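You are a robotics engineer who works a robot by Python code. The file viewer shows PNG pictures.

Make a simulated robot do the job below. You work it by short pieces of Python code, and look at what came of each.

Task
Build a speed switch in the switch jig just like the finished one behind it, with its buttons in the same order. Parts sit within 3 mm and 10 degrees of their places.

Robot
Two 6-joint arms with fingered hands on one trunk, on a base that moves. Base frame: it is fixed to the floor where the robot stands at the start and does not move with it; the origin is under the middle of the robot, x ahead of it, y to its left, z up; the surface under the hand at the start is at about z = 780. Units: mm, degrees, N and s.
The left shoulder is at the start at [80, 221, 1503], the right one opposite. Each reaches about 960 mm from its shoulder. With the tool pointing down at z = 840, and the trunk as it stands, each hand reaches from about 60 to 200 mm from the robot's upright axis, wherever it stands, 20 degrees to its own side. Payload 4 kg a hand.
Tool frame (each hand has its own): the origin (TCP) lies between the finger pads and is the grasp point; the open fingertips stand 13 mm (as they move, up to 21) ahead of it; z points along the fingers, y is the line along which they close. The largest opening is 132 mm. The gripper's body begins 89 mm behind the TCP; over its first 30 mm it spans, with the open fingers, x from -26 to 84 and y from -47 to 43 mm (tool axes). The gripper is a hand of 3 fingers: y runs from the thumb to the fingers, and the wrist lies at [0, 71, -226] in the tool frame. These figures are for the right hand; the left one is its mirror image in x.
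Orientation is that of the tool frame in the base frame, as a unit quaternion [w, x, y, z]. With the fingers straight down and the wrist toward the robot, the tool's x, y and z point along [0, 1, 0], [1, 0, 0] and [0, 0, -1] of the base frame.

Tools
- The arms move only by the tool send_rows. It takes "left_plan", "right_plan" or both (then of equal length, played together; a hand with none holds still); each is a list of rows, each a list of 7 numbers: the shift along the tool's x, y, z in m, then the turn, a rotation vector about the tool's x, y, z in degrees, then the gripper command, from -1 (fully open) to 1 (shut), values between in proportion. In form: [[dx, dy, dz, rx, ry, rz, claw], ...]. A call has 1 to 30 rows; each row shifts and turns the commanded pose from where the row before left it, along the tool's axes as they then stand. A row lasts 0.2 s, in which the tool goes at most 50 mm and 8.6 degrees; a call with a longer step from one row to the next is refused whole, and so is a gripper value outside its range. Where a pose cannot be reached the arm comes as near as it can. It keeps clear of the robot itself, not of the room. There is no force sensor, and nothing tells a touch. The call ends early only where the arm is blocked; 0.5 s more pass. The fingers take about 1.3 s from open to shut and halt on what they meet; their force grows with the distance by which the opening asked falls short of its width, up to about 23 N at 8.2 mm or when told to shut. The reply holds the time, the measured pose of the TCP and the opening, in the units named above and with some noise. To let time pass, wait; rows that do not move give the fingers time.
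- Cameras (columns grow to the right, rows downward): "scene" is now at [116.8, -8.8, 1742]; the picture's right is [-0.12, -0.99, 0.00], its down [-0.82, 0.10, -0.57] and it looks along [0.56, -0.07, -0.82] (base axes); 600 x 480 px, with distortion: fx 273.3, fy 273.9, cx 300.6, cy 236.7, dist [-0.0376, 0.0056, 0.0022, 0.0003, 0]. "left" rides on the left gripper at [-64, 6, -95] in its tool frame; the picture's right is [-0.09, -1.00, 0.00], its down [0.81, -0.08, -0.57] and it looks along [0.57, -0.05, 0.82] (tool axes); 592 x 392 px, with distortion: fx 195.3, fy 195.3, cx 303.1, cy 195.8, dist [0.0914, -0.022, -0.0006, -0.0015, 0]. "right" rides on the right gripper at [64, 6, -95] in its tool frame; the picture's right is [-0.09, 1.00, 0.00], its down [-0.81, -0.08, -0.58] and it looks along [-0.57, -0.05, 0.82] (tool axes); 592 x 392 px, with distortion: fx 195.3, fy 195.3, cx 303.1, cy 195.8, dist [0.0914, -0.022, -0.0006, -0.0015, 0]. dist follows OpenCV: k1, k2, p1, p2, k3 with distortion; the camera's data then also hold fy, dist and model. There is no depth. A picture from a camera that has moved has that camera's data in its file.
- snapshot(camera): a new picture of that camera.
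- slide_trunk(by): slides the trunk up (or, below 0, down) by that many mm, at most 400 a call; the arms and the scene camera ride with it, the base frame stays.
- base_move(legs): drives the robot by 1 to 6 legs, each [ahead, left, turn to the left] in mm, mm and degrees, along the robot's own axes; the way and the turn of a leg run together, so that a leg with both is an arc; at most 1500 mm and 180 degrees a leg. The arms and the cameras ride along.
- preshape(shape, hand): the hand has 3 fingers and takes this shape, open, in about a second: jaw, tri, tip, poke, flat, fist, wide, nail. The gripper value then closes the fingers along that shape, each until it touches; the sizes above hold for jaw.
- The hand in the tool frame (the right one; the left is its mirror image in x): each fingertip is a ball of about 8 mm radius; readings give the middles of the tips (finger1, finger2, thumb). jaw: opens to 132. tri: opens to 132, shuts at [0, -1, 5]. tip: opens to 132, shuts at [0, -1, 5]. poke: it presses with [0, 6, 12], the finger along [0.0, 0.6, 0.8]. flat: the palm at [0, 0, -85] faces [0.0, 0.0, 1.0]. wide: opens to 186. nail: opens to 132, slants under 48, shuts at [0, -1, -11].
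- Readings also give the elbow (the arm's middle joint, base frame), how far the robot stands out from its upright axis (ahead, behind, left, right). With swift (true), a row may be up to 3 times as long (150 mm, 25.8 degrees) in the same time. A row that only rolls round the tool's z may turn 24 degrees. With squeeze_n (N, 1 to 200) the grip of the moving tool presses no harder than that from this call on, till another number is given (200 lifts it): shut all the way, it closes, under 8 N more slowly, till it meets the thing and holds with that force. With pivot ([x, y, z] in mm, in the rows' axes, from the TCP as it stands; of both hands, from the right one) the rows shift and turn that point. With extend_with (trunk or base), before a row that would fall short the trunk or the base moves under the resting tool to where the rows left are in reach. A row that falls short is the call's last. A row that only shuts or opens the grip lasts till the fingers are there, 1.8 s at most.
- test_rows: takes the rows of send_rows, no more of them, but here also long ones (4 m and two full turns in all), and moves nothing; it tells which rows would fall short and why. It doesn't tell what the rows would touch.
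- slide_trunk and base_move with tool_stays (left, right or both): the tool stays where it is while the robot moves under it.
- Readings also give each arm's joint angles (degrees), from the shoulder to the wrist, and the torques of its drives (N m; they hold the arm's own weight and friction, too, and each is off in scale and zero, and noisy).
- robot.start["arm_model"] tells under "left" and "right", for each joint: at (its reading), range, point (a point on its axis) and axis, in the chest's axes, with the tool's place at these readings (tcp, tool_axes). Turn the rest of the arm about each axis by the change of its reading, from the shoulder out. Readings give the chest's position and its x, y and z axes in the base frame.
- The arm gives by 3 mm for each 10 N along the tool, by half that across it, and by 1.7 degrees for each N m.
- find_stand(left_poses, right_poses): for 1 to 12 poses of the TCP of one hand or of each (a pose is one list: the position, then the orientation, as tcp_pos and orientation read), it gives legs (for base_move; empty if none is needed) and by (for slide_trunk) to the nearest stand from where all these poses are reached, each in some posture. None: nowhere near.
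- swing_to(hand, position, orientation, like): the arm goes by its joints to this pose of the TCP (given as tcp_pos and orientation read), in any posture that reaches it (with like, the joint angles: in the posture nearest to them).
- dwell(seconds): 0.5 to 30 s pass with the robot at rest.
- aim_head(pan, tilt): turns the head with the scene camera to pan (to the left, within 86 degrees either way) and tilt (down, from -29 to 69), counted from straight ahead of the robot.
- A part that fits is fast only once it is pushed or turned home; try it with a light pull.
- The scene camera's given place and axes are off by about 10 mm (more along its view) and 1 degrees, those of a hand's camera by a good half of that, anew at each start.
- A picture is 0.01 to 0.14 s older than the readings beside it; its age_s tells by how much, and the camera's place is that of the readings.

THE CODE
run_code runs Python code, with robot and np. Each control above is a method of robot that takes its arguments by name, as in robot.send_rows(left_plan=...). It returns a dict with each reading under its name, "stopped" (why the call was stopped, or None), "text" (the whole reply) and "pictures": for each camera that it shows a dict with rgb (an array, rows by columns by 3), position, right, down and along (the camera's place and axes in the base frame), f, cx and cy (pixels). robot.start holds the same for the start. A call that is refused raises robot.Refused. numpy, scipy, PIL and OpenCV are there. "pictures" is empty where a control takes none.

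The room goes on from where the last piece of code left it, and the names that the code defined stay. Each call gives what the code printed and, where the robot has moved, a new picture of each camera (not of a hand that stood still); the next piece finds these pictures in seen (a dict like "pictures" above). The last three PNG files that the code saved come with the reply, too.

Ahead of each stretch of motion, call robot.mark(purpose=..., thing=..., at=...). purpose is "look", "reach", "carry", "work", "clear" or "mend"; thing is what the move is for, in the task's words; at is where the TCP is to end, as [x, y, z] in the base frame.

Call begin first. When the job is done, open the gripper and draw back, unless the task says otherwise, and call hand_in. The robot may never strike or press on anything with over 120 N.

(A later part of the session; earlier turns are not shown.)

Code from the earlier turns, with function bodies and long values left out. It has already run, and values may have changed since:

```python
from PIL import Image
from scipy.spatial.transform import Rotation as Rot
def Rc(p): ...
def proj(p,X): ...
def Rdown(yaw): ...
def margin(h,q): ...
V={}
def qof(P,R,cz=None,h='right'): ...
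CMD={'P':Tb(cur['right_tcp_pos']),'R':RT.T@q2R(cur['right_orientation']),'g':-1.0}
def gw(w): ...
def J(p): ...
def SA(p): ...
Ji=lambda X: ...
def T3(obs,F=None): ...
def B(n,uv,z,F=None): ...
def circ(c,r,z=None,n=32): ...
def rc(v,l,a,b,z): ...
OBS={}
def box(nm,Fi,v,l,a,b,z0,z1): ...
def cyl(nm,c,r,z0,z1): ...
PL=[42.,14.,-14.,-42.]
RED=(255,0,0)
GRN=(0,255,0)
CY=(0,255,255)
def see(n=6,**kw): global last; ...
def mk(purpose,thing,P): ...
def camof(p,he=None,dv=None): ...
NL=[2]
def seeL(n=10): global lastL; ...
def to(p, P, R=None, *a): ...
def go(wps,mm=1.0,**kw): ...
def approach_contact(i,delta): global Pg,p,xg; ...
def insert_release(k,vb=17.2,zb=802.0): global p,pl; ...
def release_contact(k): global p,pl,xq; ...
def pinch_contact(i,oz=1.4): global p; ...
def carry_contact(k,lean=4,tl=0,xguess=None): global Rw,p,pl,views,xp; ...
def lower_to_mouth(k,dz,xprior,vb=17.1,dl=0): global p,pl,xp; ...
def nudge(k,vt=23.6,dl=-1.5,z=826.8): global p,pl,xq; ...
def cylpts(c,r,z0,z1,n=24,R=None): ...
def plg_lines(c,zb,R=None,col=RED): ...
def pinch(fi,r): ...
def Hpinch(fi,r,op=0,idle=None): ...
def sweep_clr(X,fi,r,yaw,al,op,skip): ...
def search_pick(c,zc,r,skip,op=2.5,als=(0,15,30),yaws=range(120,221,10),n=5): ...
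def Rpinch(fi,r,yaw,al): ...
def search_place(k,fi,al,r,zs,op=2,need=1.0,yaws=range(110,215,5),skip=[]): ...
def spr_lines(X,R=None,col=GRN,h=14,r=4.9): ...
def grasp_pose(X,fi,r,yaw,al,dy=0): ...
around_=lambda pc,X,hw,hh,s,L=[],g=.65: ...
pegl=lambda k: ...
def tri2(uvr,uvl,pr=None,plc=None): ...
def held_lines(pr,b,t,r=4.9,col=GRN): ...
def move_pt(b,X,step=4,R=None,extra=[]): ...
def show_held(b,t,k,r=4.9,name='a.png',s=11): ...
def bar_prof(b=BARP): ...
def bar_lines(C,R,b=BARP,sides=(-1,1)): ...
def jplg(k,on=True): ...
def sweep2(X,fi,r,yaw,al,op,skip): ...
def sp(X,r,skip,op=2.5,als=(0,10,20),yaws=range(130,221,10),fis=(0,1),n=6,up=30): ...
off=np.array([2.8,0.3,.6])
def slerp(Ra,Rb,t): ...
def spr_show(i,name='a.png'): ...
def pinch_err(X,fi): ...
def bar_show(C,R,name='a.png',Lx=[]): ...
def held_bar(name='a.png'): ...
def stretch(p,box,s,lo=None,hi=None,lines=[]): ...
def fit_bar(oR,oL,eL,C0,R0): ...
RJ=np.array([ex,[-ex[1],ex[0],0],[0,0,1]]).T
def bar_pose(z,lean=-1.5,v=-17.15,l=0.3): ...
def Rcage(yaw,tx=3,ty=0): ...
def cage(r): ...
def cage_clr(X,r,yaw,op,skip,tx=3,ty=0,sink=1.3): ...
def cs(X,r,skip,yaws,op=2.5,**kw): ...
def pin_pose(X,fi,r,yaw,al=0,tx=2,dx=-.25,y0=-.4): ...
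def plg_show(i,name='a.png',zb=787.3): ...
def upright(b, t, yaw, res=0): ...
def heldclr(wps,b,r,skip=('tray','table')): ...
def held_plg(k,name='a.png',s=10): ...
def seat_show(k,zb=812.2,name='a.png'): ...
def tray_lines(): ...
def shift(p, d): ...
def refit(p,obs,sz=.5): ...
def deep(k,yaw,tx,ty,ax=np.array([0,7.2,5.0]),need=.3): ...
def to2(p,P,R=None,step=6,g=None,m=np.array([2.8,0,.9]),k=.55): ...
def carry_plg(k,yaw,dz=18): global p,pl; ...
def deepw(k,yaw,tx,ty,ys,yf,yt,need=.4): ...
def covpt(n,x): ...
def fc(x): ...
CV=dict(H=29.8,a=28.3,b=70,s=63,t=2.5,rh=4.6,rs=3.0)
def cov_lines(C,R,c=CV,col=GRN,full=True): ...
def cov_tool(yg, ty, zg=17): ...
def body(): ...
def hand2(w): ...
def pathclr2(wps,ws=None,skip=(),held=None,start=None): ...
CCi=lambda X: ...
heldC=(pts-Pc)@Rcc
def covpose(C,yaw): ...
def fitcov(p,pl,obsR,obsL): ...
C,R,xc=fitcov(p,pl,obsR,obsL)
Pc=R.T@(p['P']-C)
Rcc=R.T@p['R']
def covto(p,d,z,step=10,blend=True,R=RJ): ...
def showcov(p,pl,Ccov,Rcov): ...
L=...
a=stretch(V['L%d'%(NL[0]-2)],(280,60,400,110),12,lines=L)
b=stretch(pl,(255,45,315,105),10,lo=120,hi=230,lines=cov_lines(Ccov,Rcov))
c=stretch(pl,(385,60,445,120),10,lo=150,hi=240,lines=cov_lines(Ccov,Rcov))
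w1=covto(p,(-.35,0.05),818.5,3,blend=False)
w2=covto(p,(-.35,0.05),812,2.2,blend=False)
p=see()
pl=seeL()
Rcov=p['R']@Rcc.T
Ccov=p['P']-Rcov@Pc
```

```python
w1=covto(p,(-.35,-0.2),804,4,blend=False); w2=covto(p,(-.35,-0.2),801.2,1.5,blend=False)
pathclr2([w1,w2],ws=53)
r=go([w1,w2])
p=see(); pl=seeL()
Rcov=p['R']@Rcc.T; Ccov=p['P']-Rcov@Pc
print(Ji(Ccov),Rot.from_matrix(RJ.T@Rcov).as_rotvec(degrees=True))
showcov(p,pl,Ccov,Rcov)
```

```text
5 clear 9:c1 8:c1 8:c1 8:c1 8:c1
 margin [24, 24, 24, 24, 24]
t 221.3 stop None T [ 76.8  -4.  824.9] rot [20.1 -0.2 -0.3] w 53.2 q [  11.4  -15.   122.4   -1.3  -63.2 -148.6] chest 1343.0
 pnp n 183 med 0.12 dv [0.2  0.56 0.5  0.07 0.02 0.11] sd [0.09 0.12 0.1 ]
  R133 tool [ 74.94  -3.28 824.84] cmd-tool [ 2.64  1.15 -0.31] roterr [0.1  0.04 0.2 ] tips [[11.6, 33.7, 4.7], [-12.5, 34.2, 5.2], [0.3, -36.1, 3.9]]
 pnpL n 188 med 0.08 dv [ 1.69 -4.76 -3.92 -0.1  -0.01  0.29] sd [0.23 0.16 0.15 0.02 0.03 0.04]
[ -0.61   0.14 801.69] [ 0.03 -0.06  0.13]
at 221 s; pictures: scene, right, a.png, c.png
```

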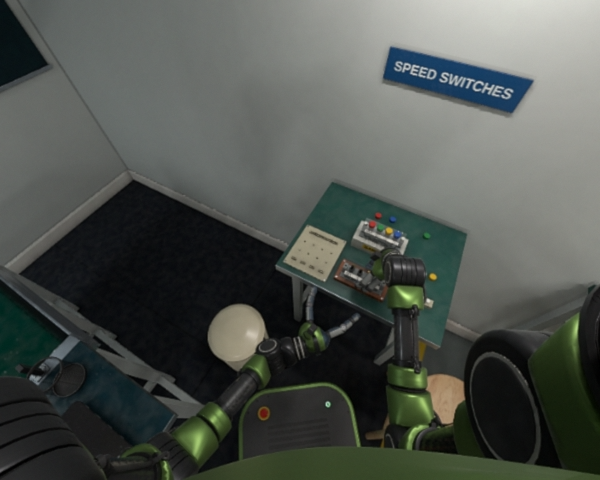

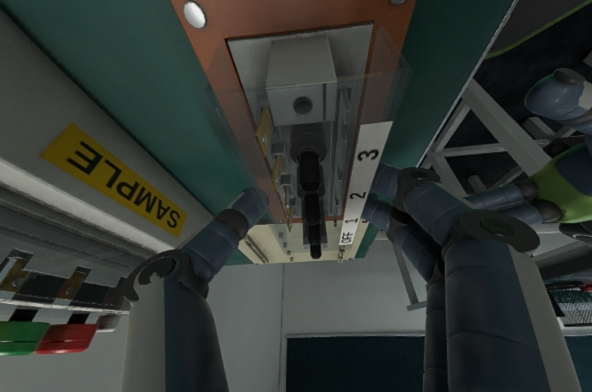

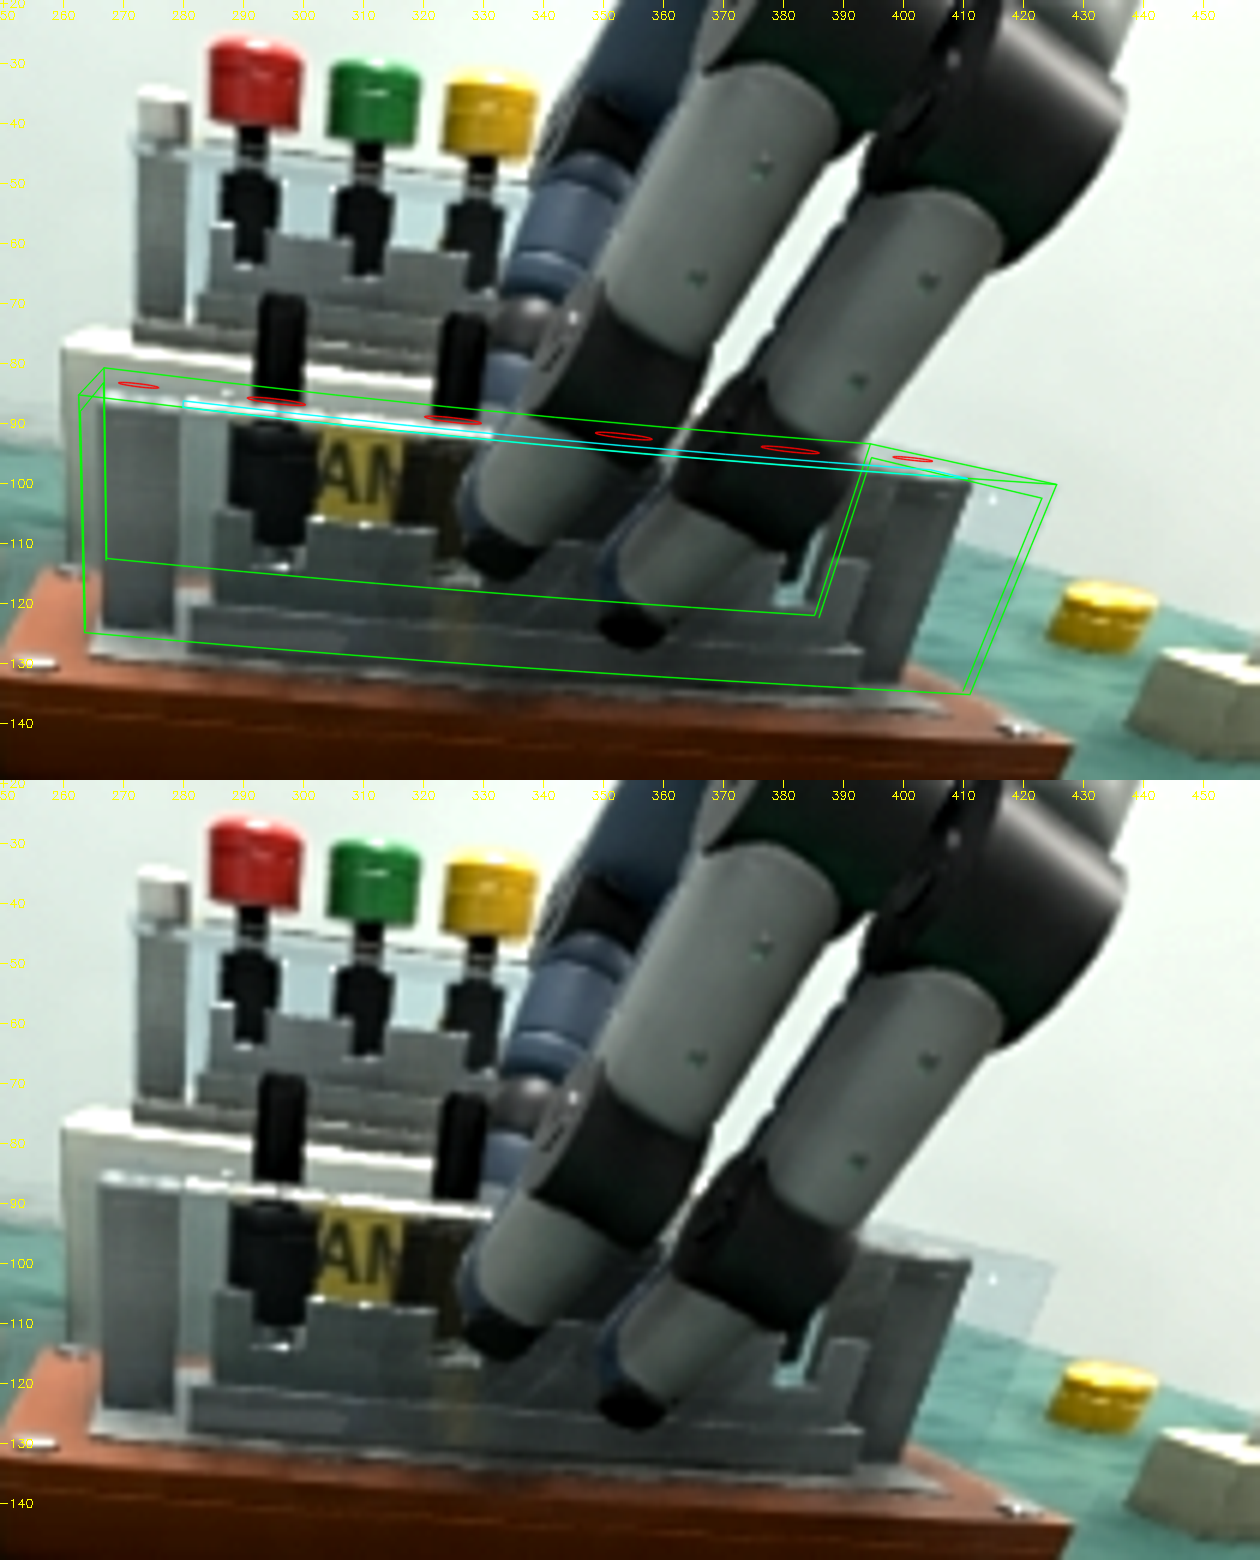

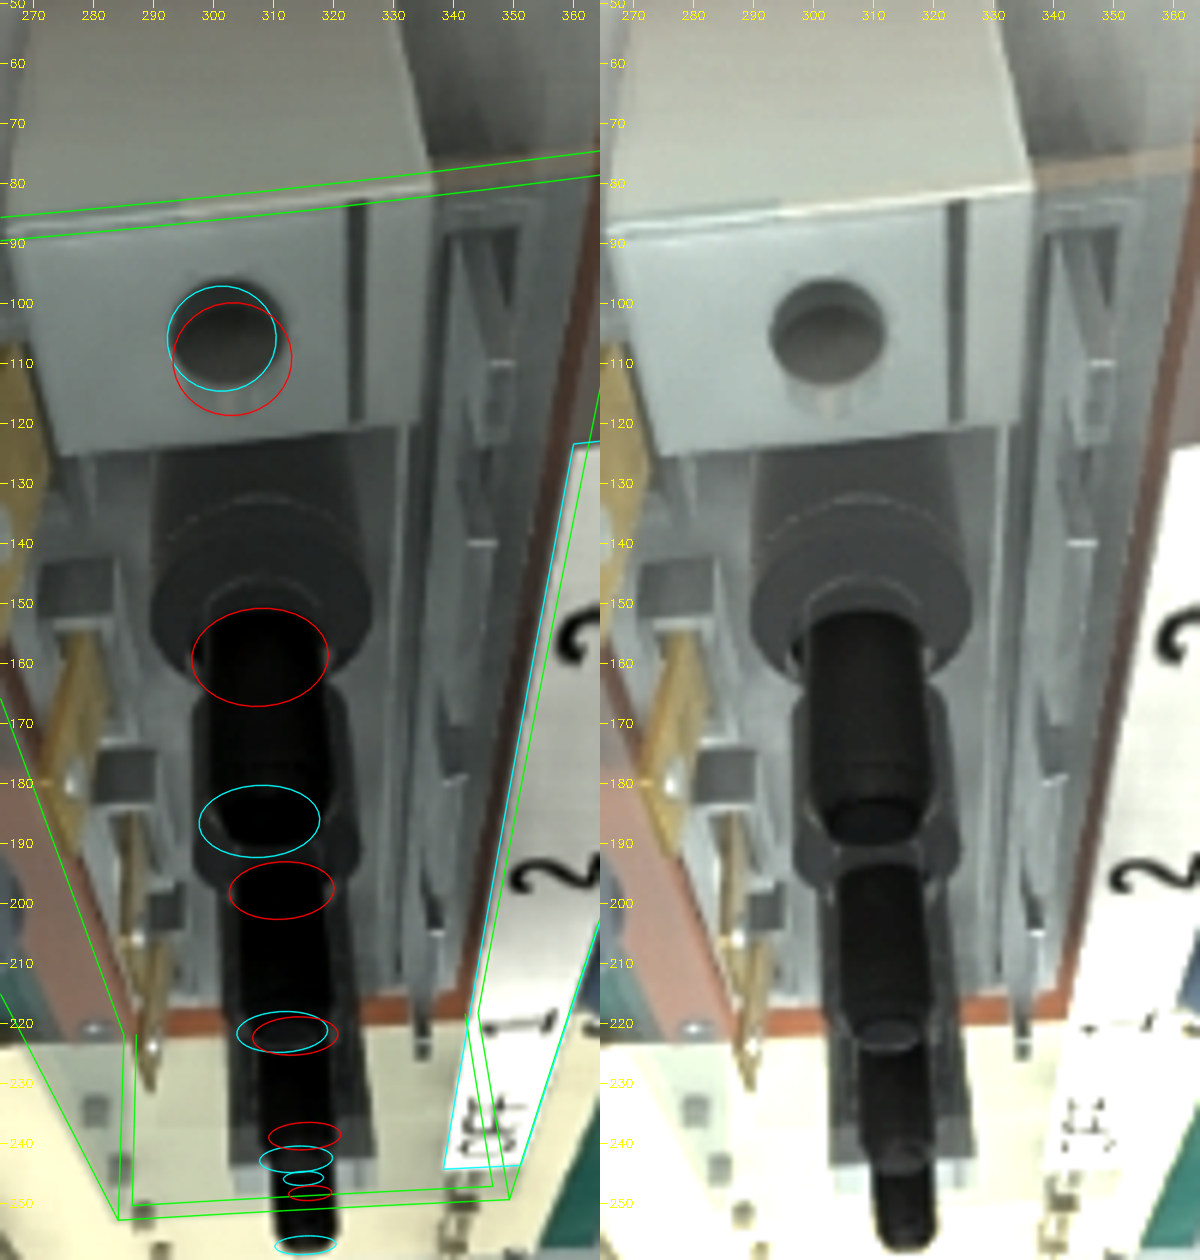

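```python
def views_of(X,maxd=420,mar=10):
    out=[]
    for k,v in V.items():
        try: c=camof(v)
        except Exception as e: continue
        d=(np.array(X)-c['position'])@Rc(c).T
        if d[2]<20 or np.hypot(d[0],d[1])>1.9*d[2]: continue
        u=proj(c,np.array(X,float)); h,w=v['rgb'].shape[:2]
        if mar<u[0]<w-mar and mar<u[1]<h-mar and np.linalg.norm(d)<maxd: out.append((k,round(np.linalg.norm(d)),u.round(0).tolist(),(c['position']).round(0).tolist()))
    return out
for o in views_of((98,-187,800),450): print(o)
a=stretch(pl,(420,105,520,160),12); Image.fromarray(a).save('a.png')
```

```text
('R0', 311, [299.0, 152.0], [70.0, -67.0, 1086.0])
('R1', 381, [296.0, 213.0], [42.0, 58.0, 1086.0])
('L1', 339, [478.0, 130.0], [-135.0, 56.0, 845.0])
('L2', 339, [477.0, 130.0], [-135.0, 55.0, 845.0])
('L3', 339, [477.0, 130.0], [-135.0, 55.0, 845.0])
('L4', 339, [477.0, 130.0], [-135.0, 55.0, 845.0])
('L5', 339, [477.0, 130.0], [-135.0, 55.0, 845.0])
('L6', 339, [478.0, 130.0], [-135.0, 56.0, 845.0])
('L7', 339, [477.0, 130.0], [-135.0, 56.0, 845.0])
('L8', 339, [478.0, 130.0], [-135.0, 56.0, 845.0])
('L9', 339, [478.0, 130.0], [-135.0, 56.0, 845.0])
('L10', 339, [477.0, 130.0], [-135.0, 55.0, 845.0])
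('L11', 339, [477.0, 130.0], [-135.0, 55.0, 845.0])
('L12', 339, [477.0, 130.0], [-135.0, 55.0, 845.0])
('L13', 339, [478.0, 130.0], [-135.0, 55.0, 845.0])
('L14', 339, [477.0, 130.0], [-135.0, 55.0, 845.0])
('L15', 339, [477.0, 130.0], [-135.0, 55.0, 845.0])
('L16', 339, [477.0, 130.0], [-135.0, 55.0, 845.0])
('L17', 339, [477.0, 130.0], [-135.0, 55.0, 845.0])
('L18', 339, [477.0, 130.0], [-135.0, 55.0, 845.0])
('L19', 339, [477.0, 130.0], [-135.0, 55.0, 846.0])
('L20', 339, [477.0, 130.0], [-135.0, 55.0, 846.0])
('L21', 339, [477.0, 130.0], [-135.0, 55.0, 846.0])
('L22', 339, [477.0, 130.0], [-135.0, 55.0, 846.0])
('L23', 339, [477.0, 130.0], [-135.0, 55.0, 846.0])
('L24', 339, [478.0, 130.0], [-135.0, 55.0, 846.0])
('L25', 339, [478.0, 130.0], [-135.0, 55.0, 846.0])
('L26', 339, [477.0, 130.0], [-135.0, 55.0, 846.0])
('L27', 339, [477.0, 130.0], [-135.0, 55.0, 846.0])
('L28', 339, [477.0, 130.0], [-135.0, 55.0, 846.0])
('L29', 339, [477.0, 130.0], [-135.0, 55.0, 846.0])
('L30', 339, [477.0, 130.0], [-135.0, 55.0, 846.0])
('L31', 339, [477.0, 130.0], [-135.0, 55.0, 846.0])
('L32', 339, [477.0, 130.0], [-135.0, 55.0, 846.0])
('L33', 339, [477.0, 130.0], [-135.0, 55.0, 846.0])
('L34', 339, [477.0, 130.0], [-135.0, 55.0, 846.0])
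('L35', 339, [477.0, 130.0], [-135.0, 55.0, 846.0])
('L36', 339, [477.0, 130.0], [-135.0, 55.0, 846.0])
('L37', 339, [477.0, 130.0], [-135.0, 55.0, 846.0])
('L38', 339, [477.0, 130.0], [-135.0, 55.0, 846.0])
('L39', 340, [477.0, 130.0], [-135.0, 55.0, 846.0])
('L40', 340, [477.0, 130.0], [-135.0, 56.0, 846.0])
('L41', 340, [478.0, 130.0], [-135.0, 56.0, 846.0])
('L42', 340, [477.0, 130.0], [-135.0, 56.0, 845.0])
('L43', 339, [477.0, 130.0], [-135.0, 56.0, 845.0])
('L44', 339, [477.0, 130.0], [-135.0, 56.0, 845.0])
('L45', 339, [477.0, 130.0], [-135.0, 56.0, 845.0])
('L46', 339, [477.0, 130.0], [-135.0, 55.0, 845.0])
('L47', 339, [477.0, 130.0], [-135.0, 55.0, 845.0])
('L48', 339, [477.0, 130.0], [-135.0, 55.0, 845.0])
('L49', 339, [477.0, 130.0], [-135.0, 55.0, 845.0])
('L50', 339, [477.0, 130.0], [-135.0, 55.0, 845.0])
('L51', 339, [477.0, 130.0], [-135.0, 56.0, 845.0])
('L52', 339, [478.0, 130.0], [-135.0, 56.0, 845.0])
('L53', 339, [478.0, 130.0], [-135.0, 56.0, 845.0])
('L54', 339, [478.0, 130.0], [-135.0, 55.0, 845.0])
('L55', 339, [477.0, 130.0], [-135.0, 55.0, 845.0])
('L56', 339, [477.0, 130.0], [-135.0, 55.0, 845.0])
('L57', 339, [478.0, 130.0], [-135.0, 56.0, 845.0])
('L58', 339, [478.0, 130.0], [-135.0, 56.0, 845.0])
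('L59', 339, [478.0, 130.0], [-135.0, 56.0, 845.0])
('L60', 339, [478.0, 130.0], [-135.0, 56.0, 845.0])
('L61', 339, [478.0, 130.0], [-135.0, 56.0, 845.0])
('L62', 339, [478.0, 130.0], [-135.0, 56.0, 845.0])
('L63', 339, [477.0, 130.0], [-135.0, 55.0, 845.0])
('L64', 339, [477.0, 130.0], [-135.0, 55.0, 845.0])
('L65', 339, [477.0, 130.0], [-135.0, 55.0, 845.0])
('L66', 339, [478.0, 130.0], [-135.0, 55.0, 845.0])
('L67', 339, [478.0, 130.0], [-135.0, 55.0, 845.0])
('L68', 339, [478.0, 130.0], [-135.0, 56.0, 845.0])
('L69', 339, [478.0, 130.0], [-135.0, 56.0, 845.0])
('L70', 339, [478.0, 130.0], [-135.0, 56.0, 845.0])
('L71', 339, [478.0, 130.0], [-135.0, 55.0, 845.0])
('L72', 339, [478.0, 130.0], [-135.0, 55.0, 845.0])
('L73', 339, [478.0, 130.0], [-135.0, 55.0, 845.0])
('L74', 339, [478.0, 130.0], [-135.0, 56.0, 845.0])
('L75', 339, [478.0, 130.0], [-135.0, 56.0, 845.0])
('L76', 339, [478.0, 130.0], [-135.0, 56.0, 845.0])
('L77', 339, [478.0, 130.0], [-135.0, 56.0, 845.0])
('L78', 339, [478.0, 130.0], [-135.0, 56.0, 845.0])
('L79', 339, [478.0, 130.0], [-135.0, 55.0, 845.0])
('L80', 339, [478.0, 130.0], [-135.0, 55.0, 845.0])
('L81', 339, [477.0, 130.0], [-135.0, 55.0, 845.0])
('L82', 339, [478.0, 130.0], [-135.0, 55.0, 845.0])
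('L83', 339, [478.0, 130.0], [-135.0, 55.0, 845.0])
('L84', 339, [478.0, 130.0], [-135.0, 55.0, 846.0])
('L85', 339, [478.0, 130.0], [-135.0, 56.0, 845.0])
('L86', 339, [478.0, 130.0], [-135.0, 56.0, 845.0])
('L87', 339, [478.0, 130.0], [-135.0, 55.0, 845.0])
('L88', 339, [477.0, 130.0], [-135.0, 55.0, 845.0])
('L89', 339, [477.0, 130.0], [-135.0, 55.0, 846.0])
('L90', 339, [477.0, 130.0], [-135.0, 55.0, 846.0])
('L91', 339, [477.0, 130.0], [-135.0, 55.0, 846.0])
('L92', 339, [477.0, 130.0], [-135.0, 55.0, 846.0])
('L93', 339, [477.0, 130.0], [-135.0, 55.0, 846.0])
('L94', 339, [477.0, 130.0], [-135.0, 55.0, 845.0])
('L95', 339, [477.0, 130.0], [-135.0, 55.0, 846.0])
('L96', 339, [477.0, 130.0], [-135.0, 55.0, 846.0])
('L97', 339, [477.0, 130.0], [-135.0, 55.0, 846.0])
('L98', 339, [477.0, 130.0], [-135.0, 55.0, 846.0])
('L99', 339, [477.0, 130.0], [-135.0, 55.0, 846.0])
('L100', 339, [477.0, 130.0], [-135.0, 55.0, 846.0])
('L101', 339, [477.0, 130.0], [-135.0, 55.0, 846.0])
('L102', 339, [477.0, 130.0], [-135.0, 55.0, 846.0])
('L103', 339, [477.0, 130.0], [-135.0, 55.0, 846.0])
('L104', 339, [478.0, 130.0], [-135.0, 55.0, 845.0])
('L105', 339, [478.0, 129.0], [-135.0, 55.0, 845.0])
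('L106', 339, [478.0, 129.0], [-135.0, 55.0, 845.0])
('L107', 339, [478.0, 129.0], [-135.0, 55.0, 845.0])
at 221 s; pictures: a.png
```

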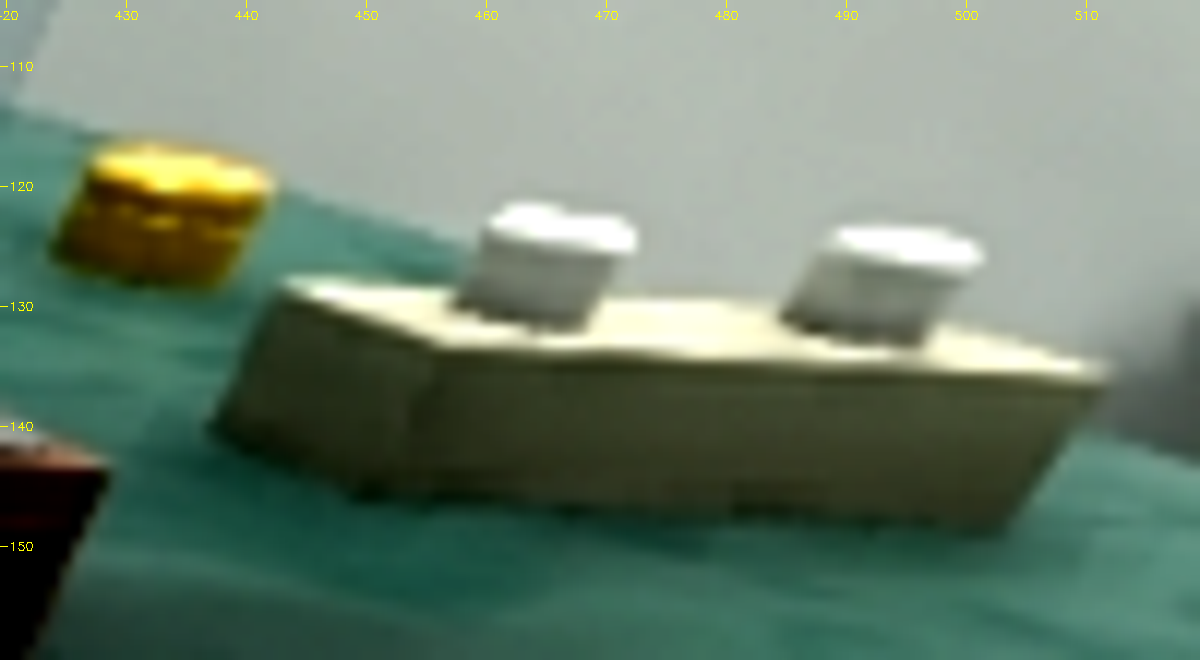

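```python
a=stretch(V['R0'],(270,125,330,180),12); b=stretch(V['R1'],(266,185,326,240),12)
Image.fromarray(np.concatenate([a,b],1)).save('a.png')
print([o for o in views_of(SA((0,-63,875)),170) if o[0][0]=='R'][:30])
```

```text
[]
at 221 s; pictures: a.png
```

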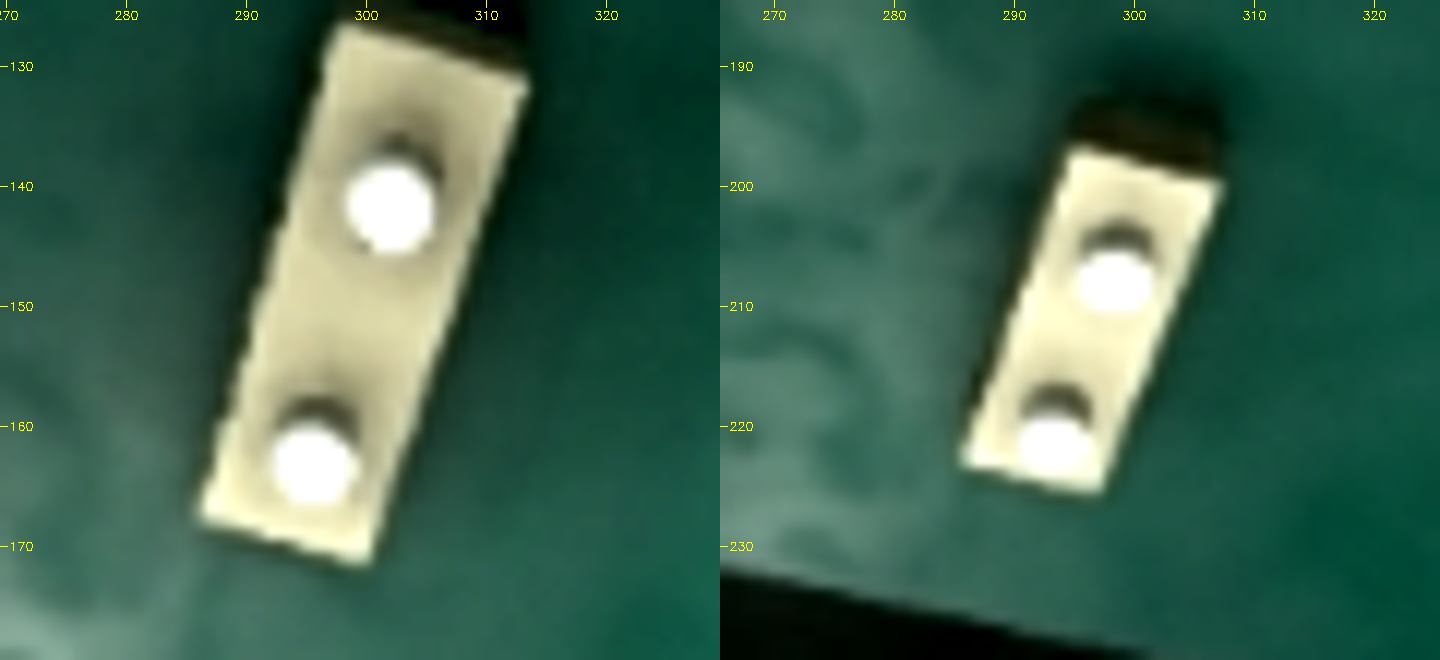

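```python
Ln='L%d'%(NL[0]-1)
SC=[T3([('R0',(302,141.6)),('R1',(298.3,207.9)),(Ln,(466.3,123.3))]),T3([('R0',(295.6,163.2)),('R1',(293.4,221.4)),(Ln,(494.9,125.1))])]
print(SC)
print(T3([('R0',(297.7,126.3)),('R1',(294.6,196.5)),(Ln,(443,128))]),T3([('R0',(313.7,131.3)),('R1',(307.5,199.5)),(Ln,(456.5,133.3))]),T3([('R0',(300.3,171.6)),('R1',(297.2,225.6)),(Ln,(512,135.6))]))
vs=[o for s in (63,-63) for o in views_of(SA((0,s,875)),200) if o[0][0]=='R']
vs.sort(key=lambda o:o[1]); print(vs[:20])
ims=[]
for o in vs[:12]:
    u=o[2]; b=(int(max(0,min(592-50,u[0]-25))),int(max(0,min(392-50,u[1]-25)))); ims.append(stretch(V[o[0]],(b[0],b[1],b[0]+50,b[1]+50),7))
Image.fromarray(np.concatenate([np.concatenate(ims[i:i+4],1) for i in (0,4,8)],0)).save('a.png')
```

```text
[(array([  97.3 , -167.64,  806.28]), np.float64(0.2)), (array([  97.44, -204.08,  805.84]), np.float64(0.3))]
(array([  87.49, -144.51,  802.77]), np.float64(9.6)) (array([ 108.  , -158.27,  791.43]), np.float64(10.5)) (array([ 107.14, -229.95,  791.39]), np.float64(13.1))
[('R31', 173, [88.0, 374.0], [66.0, -53.0, 939.0]), ('R123', 174, [17.0, 301.0], [95.0, -27.0, 949.0]), ('R26', 179, [113.0, 313.0], [62.0, -77.0, 945.0]), ('R6', 180, [19.0, 235.0], [77.0, -5.0, 950.0]), ('R48', 180, [22.0, 361.0], [62.0, -26.0, 937.0]), ('R102', 184, [102.0, 322.0], [99.0, -59.0, 934.0]), ('R105', 184, [93.0, 329.0], [95.0, -61.0, 918.0]), ('R119', 186, [32.0, 344.0], [87.0, -46.0, 937.0]), ('R104', 187, [96.0, 321.0], [92.0, -61.0, 923.0]), ('R118', 188, [43.0, 335.0], [87.0, -46.0, 942.0]), ('R103', 189, [107.0, 307.0], [92.0, -61.0, 930.0]), ('R117', 194, [65.0, 308.0], [86.0, -47.0, 955.0])]
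at 221 s; pictures: a.png
```

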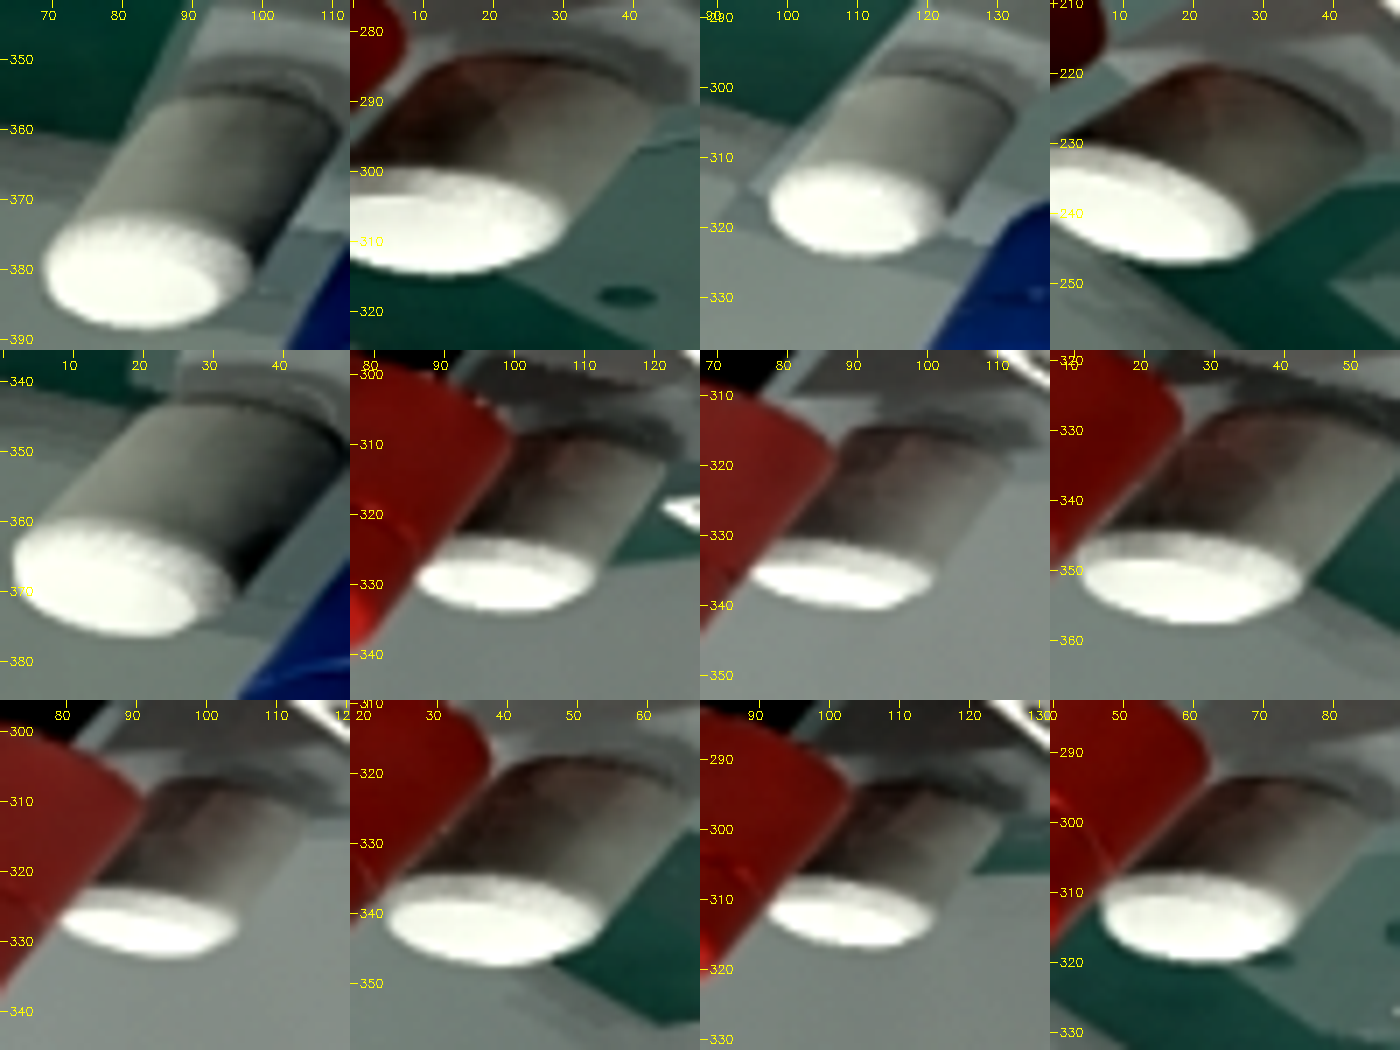

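```python
S0=np.array([97.3,-167.6,806.1]); S1=np.array([97.4,-204.1,806.1])
for uv in [(297.7,126.3),(313.7,131.3),(300.3,171.6),(285.8,167.3)]: print(B('R0',uv,796))
Id=lambda X:np.array(X,float)
box('holder',Id,97.35,-185.9,12.2,36.5,780,796)
cyl('sc0',S0[:2],5.8,796,806); cyl('sc1',S1[:2],5.8,796,806)
box('jcover',Ji,-.4,0,28.2,70,801,831.3)
for k in ['s0','s1','s2','s3']: OBS.pop(k,None)
for nm,X in (('S0',S0),('S1',S1),('postR',J((0,-62.8,841))),('postL',J((0,62.8,841)))):
    print(nm,[(y,round(margin('right',qof(X+[0,0,3],Rdown(y)))),round(margin('right',qof(X+[0,0,45],Rdown(y))))) for y in range(110,231,10)])
```

```text
[  86.02 -151.91  796.  ]
[ 110.38 -151.93  796.  ]
[ 110.09 -221.62  796.  ]
[  84.93 -220.9   796.  ]
S0 [(110, 14, 8), (120, 20, 14), (130, 26, 20), (140, 29, 23), (150, 28, 22), (160, 23, 20), (170, 11, 9), (180, -2, -2), (190, -1, -2), (200, 11, 10), (210, 23, 21), (220, 28, 22), (230, 29, 23)]
S1 [(110, 18, 12), (120, 24, 18), (130, 29, 24), (140, 28, 22), (150, 27, 21), (160, 16, 14), (170, 3, 2), (180, -6, -7), (190, 6, 5), (200, 19, 16), (210, 27, 21), (220, 28, 23), (230, 29, 23)]
postR [(110, -1, -6), (120, 5, 0), (130, 11, 6), (140, 17, 11), (150, 23, 17), (160, 24, 19), (170, 23, 18), (180, 17, 15), (190, 6, 5), (200, -6, -6), (210, 2, 1), (220, 13, 11), (230, 23, 17)]
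postL [(110, -8, -12), (120, -2, -7), (130, 4, -1), (140, 10, 5), (150, 15, 10), (160, 21, 16), (170, 27, 21), (180, 32, 25), (190, 23, 20), (200, 12, 10), (210, 1, 0), (220, -6, -6), (230, 6, 5)]
at 221 s; pictures: none, as the robot has not moved
```

```python
box('holder',Id,97.6,-186.5,12.4,35,780,796)
X=np.r_[S0[:2],804.7]
o=sp(X,5.8,('sc0',),op=3,als=(0,5,10),yaws=(145,150,155,160),fis=(0,),n=12)
X=np.r_[S1[:2],804.7]
o=sp(X,5.8,('sc1','sc0'),op=3,als=(0,5,10),yaws=(145,150,155,160),fis=(0,),n=6)
o=sp(J((0,-62.8,842)),5.8,('post-1',),op=3,als=(0,5,10),yaws=(170,175,180,185,190),fis=(0,),n=8)
Pg,Rg=pin_pose(np.r_[S0[:2],804.7],0,5.8,154.5,al=5,tx=2)
print(Pg,pinch(0,5.8))
wps=[(None,None,gw(74),30),(CMD['P']+[0,-14,18],None,None,12),(np.array([84,-70,868.]),slerp(CMD['R'],Rg,.45),gw(60),30),(Pg+off+[0,12,48],Rg,gw(24),30),(Pg+off+[0,0,34],Rg,gw(20),12)]
pathclr2(wps)
```

```text
('f1', 150, 0, 24, [(0.7, 'holder'), (16.1, 'table')])
   ('f1', 155, 0, 23, [(0.7, 'holder'), (16.1, 'table')])
   ('f1', 160, 0, 22, [(0.7, 'holder'), (16.1, 'table')])
   ('f1', 145, 0, 25, [(0.6, 'holder'), (16.1, 'table')])
   ('f1', 145, 5, 23, [(0.7, 'holder'), (15.9, 'table')])
   ('f1', 150, 5, 23, [(0.7, 'holder'), (15.9, 'table')])
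   ('f1', 155, 5, 23, [(0.7, 'holder'), (15.9, 'table')])
   ('f1', 160, 5, 20, [(0.7, 'holder'), (15.9, 'table')])
   ('f1', 145, 10, 22, [(0.7, 'holder'), (15.8, 'table')])
   ('f1', 150, 10, 22, [(0.7, 'holder'), (15.8, 'table')])
   ('f1', 155, 10, 22, [(0.7, 'holder'), (15.8, 'table')])
   ('f1', 160, 10, 18, [(0.7, 'holder'), (15.8, 'table')])
   ('f1', 145, 0, 24, [(0.6, 'holder'), (16.1, 'table')])
   ('f1', 150, 0, 23, [(0.6, 'holder'), (16.1, 'table')])
   ('f1', 155, 0, 21, [(0.6, 'holder'), (16.1, 'table')])
   ('f1', 160, 0, 15, [(0.6, 'holder'), (16.1, 'table')])
   ('f1', 150, 5, 22, [(0.7, 'holder'), (15.9, 'table')])
   ('f1', 155, 5, 19, [(0.7, 'holder'), (15.9, 'table')])
   ('f1', 190, 0, 6, [(-3.3, 'jps3'), (2.6, 'jcover')])
   ('f1', 190, 5, 5, [(-3.3, 'jps3'), (2.4, 'jcover')])
   ('f1', 190, 10, 4, [(-3.3, 'jps3'), (2.3, 'jcover')])
   ('f1', 185, 0, 11, [(-4.9, 'jps3'), (2.6, 'jcover')])
   ('f1', 185, 5, 10, [(-4.9, 'jps3'), (2.4, 'jcover')])
   ('f1', 185, 10, 9, [(-4.8, 'jps3'), (2.3, 'jcover')])
   ('f1', 180, 0, 16, [(-6.4, 'jps3'), (2.6, 'jcover')])
   ('f1', 180, 5, 15, [(-6.4, 'jps3'), (2.4, 'jcover')])
[  99.62 -162.57  809.57] (array([6.15, 0.02, 4.25]), array([0.43, 0.9 , 0.  ]), np.float64(12.293748449131417), np.float64(-12.893748449131419))
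10 clear 7:jcover 7:jcover 9:jcover 13:jcover 23 24 34 41 33 26
 margin [24, 23, 22, 20, 18, 19, 20, 22, 22, 23]
at 221 s; pictures: none, as the robot has not moved
```

```python
mk('clear','cover',CMD['P']+[0,-14,18])
r=go(wps[:1])
mk('reach','screw (cover pin)',Pg)
r=go(wps[1:])
p=see(); pl=seeL()
def pin_lines(S,r=5.8,h=10,col=GRN): 
    return [(circ(S,r),col),(circ(np.array(S)-[0,0,h],r),col)]
hold_l=[(rc(97.6,-186.5,12.4,35,796),CY)]
Image.fromarray(stretch(p,(200,60,420,280),5,lines=pin_lines(S0)+pin_lines(S1)+hold_l)).save('a.png')
Image.fromarray(stretch(pl,(250,20,520,160),5)).save('b.png')
```

```text
t 222.4 stop None T [ 76.3  -4.4 823.3] rot [20.1 -0.2 -0.3] w 72.5 q [  11.4  -15.1  122.3   -1.3  -63.  -148.6] chest 1342.9
t 224.9 stop None T [ 101.  -163.6  844.1] rot [  5.5   3.  -25.6] w 21.1 q [  28.2  -10.6  125.1  -15.3  -81.5 -148.1] chest 1342.9
 pnp n 163 med 0.05 dv [-0.63  0.47  0.39  0.07  0.    0.01] sd [0.26 0.38 0.29]
  R134 tool [  99.54 -162.54  844.94] cmd-tool [ 2.88  0.27 -0.77] roterr [ 0.14 -0.14 -0.16] tips [[12.3, 17.8, 4.0], [-12.6, 18.5, 3.6], [0.2, -16.4, 2.9]]
 pnpL n 235 med 0.14 dv [ 1.77 -4.85 -3.9  -0.12 -0.    0.28] sd [0.23 0.16 0.14 0.02 0.03 0.04]
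at 225 s; pictures: scene, right, a.png, b.png
```

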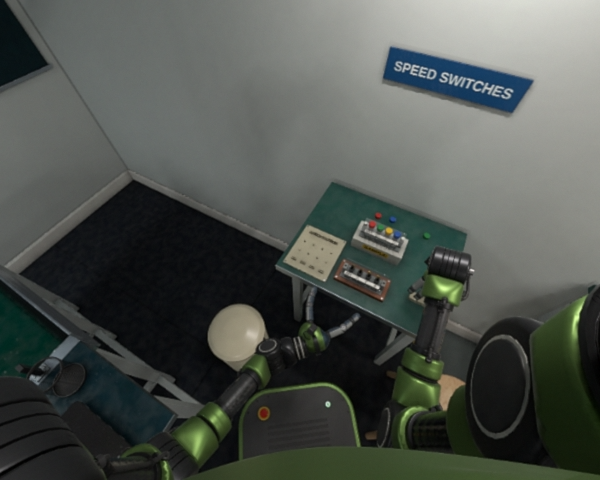

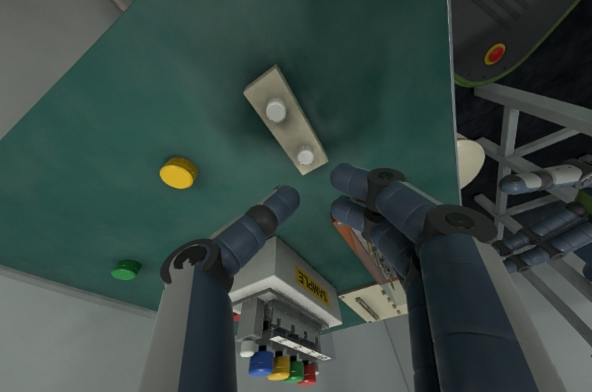

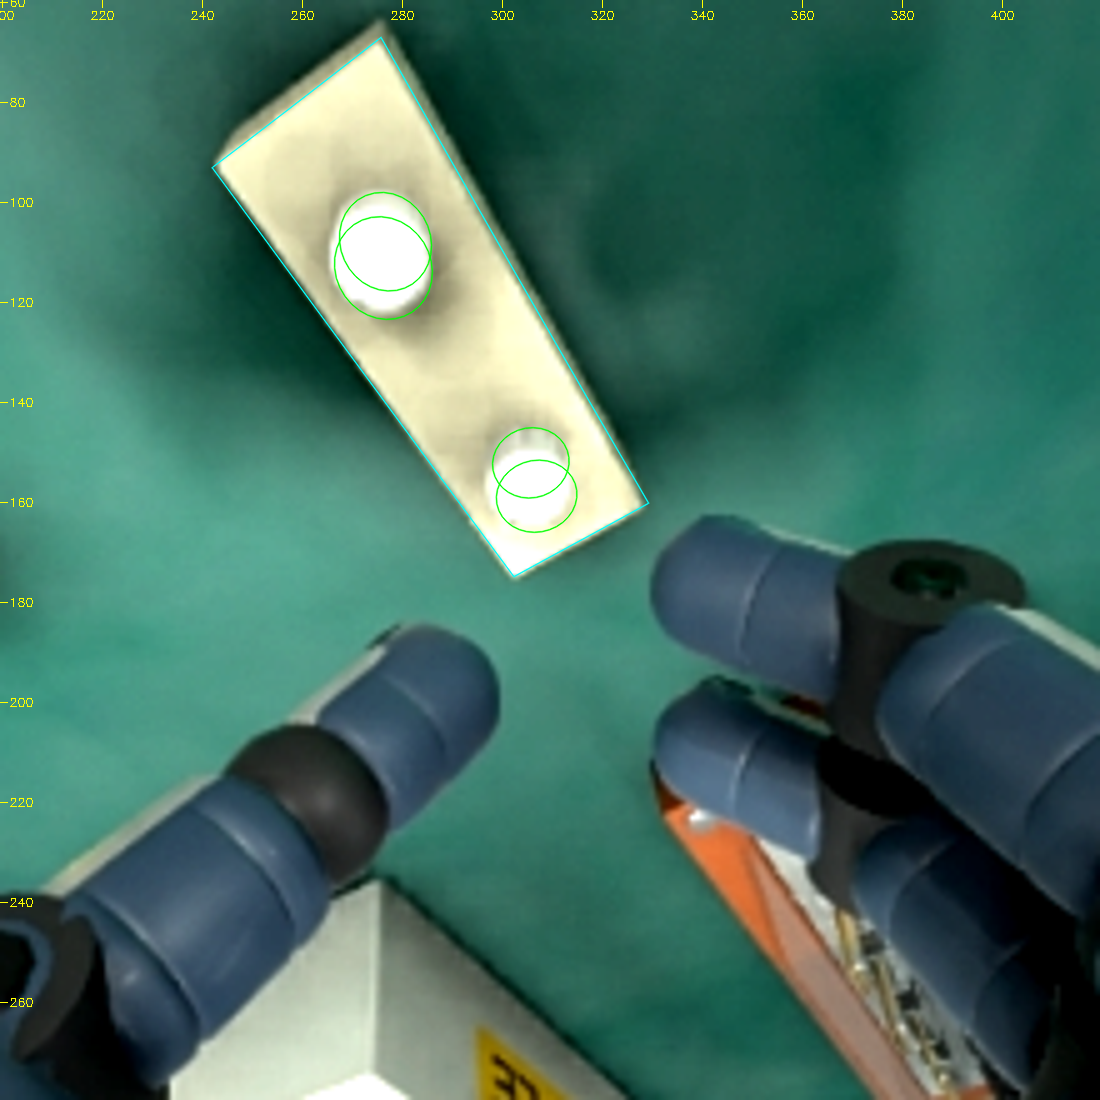

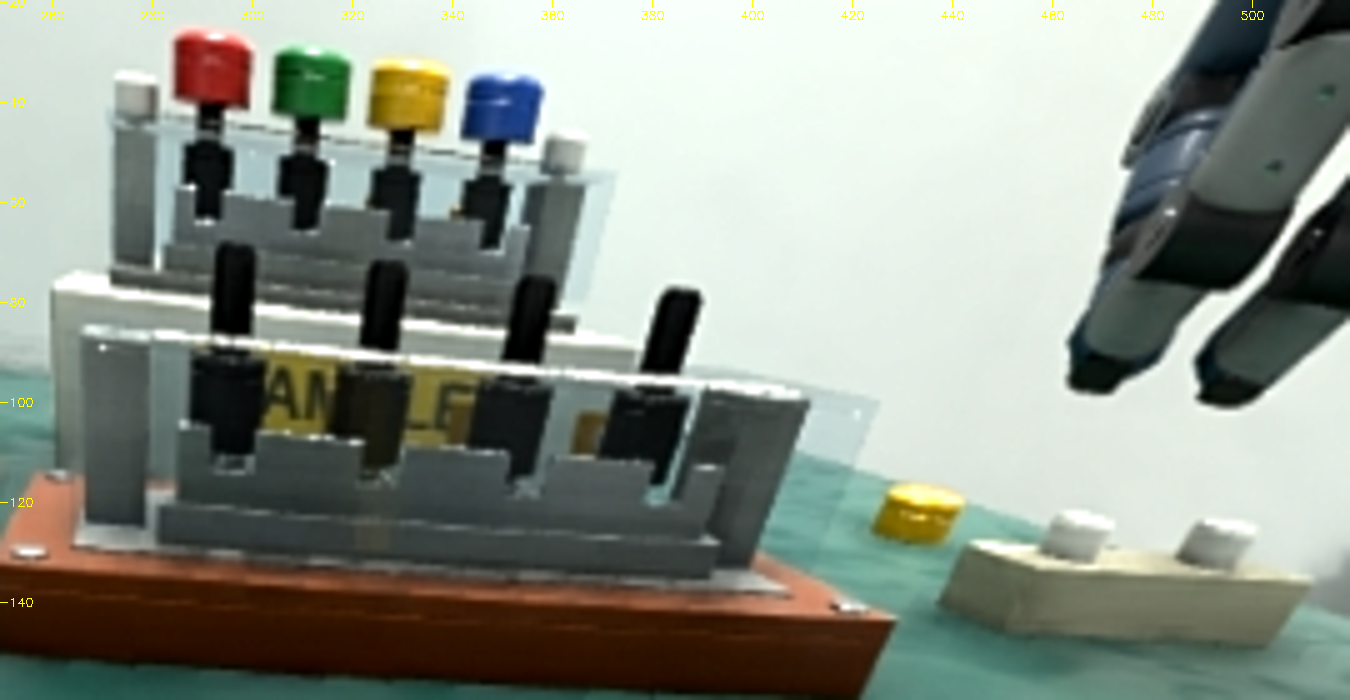

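```python
a=stretch(p,(255,88,299,132),16,lo=60,hi=200); b=stretch(p,(284,134,328,178),16,lo=60,hi=200)
a2=stretch(p,(255,88,299,132),16,lo=60,hi=200,lines=pin_lines(S1)); b2=stretch(p,(284,134,328,178),16,lo=60,hi=200,lines=pin_lines(S0))
Image.fromarray(np.concatenate([np.concatenate([a,b],1),np.concatenate([a2,b2],1)],0)).save('a.png')
Image.fromarray(stretch(pl,(430,110,520,155),16,lo=10,hi=170,lines=pin_lines(S0)+pin_lines(S1)+hold_l)).save('b.png')
```

```text
at 225 s; pictures: a.png, b.png
```

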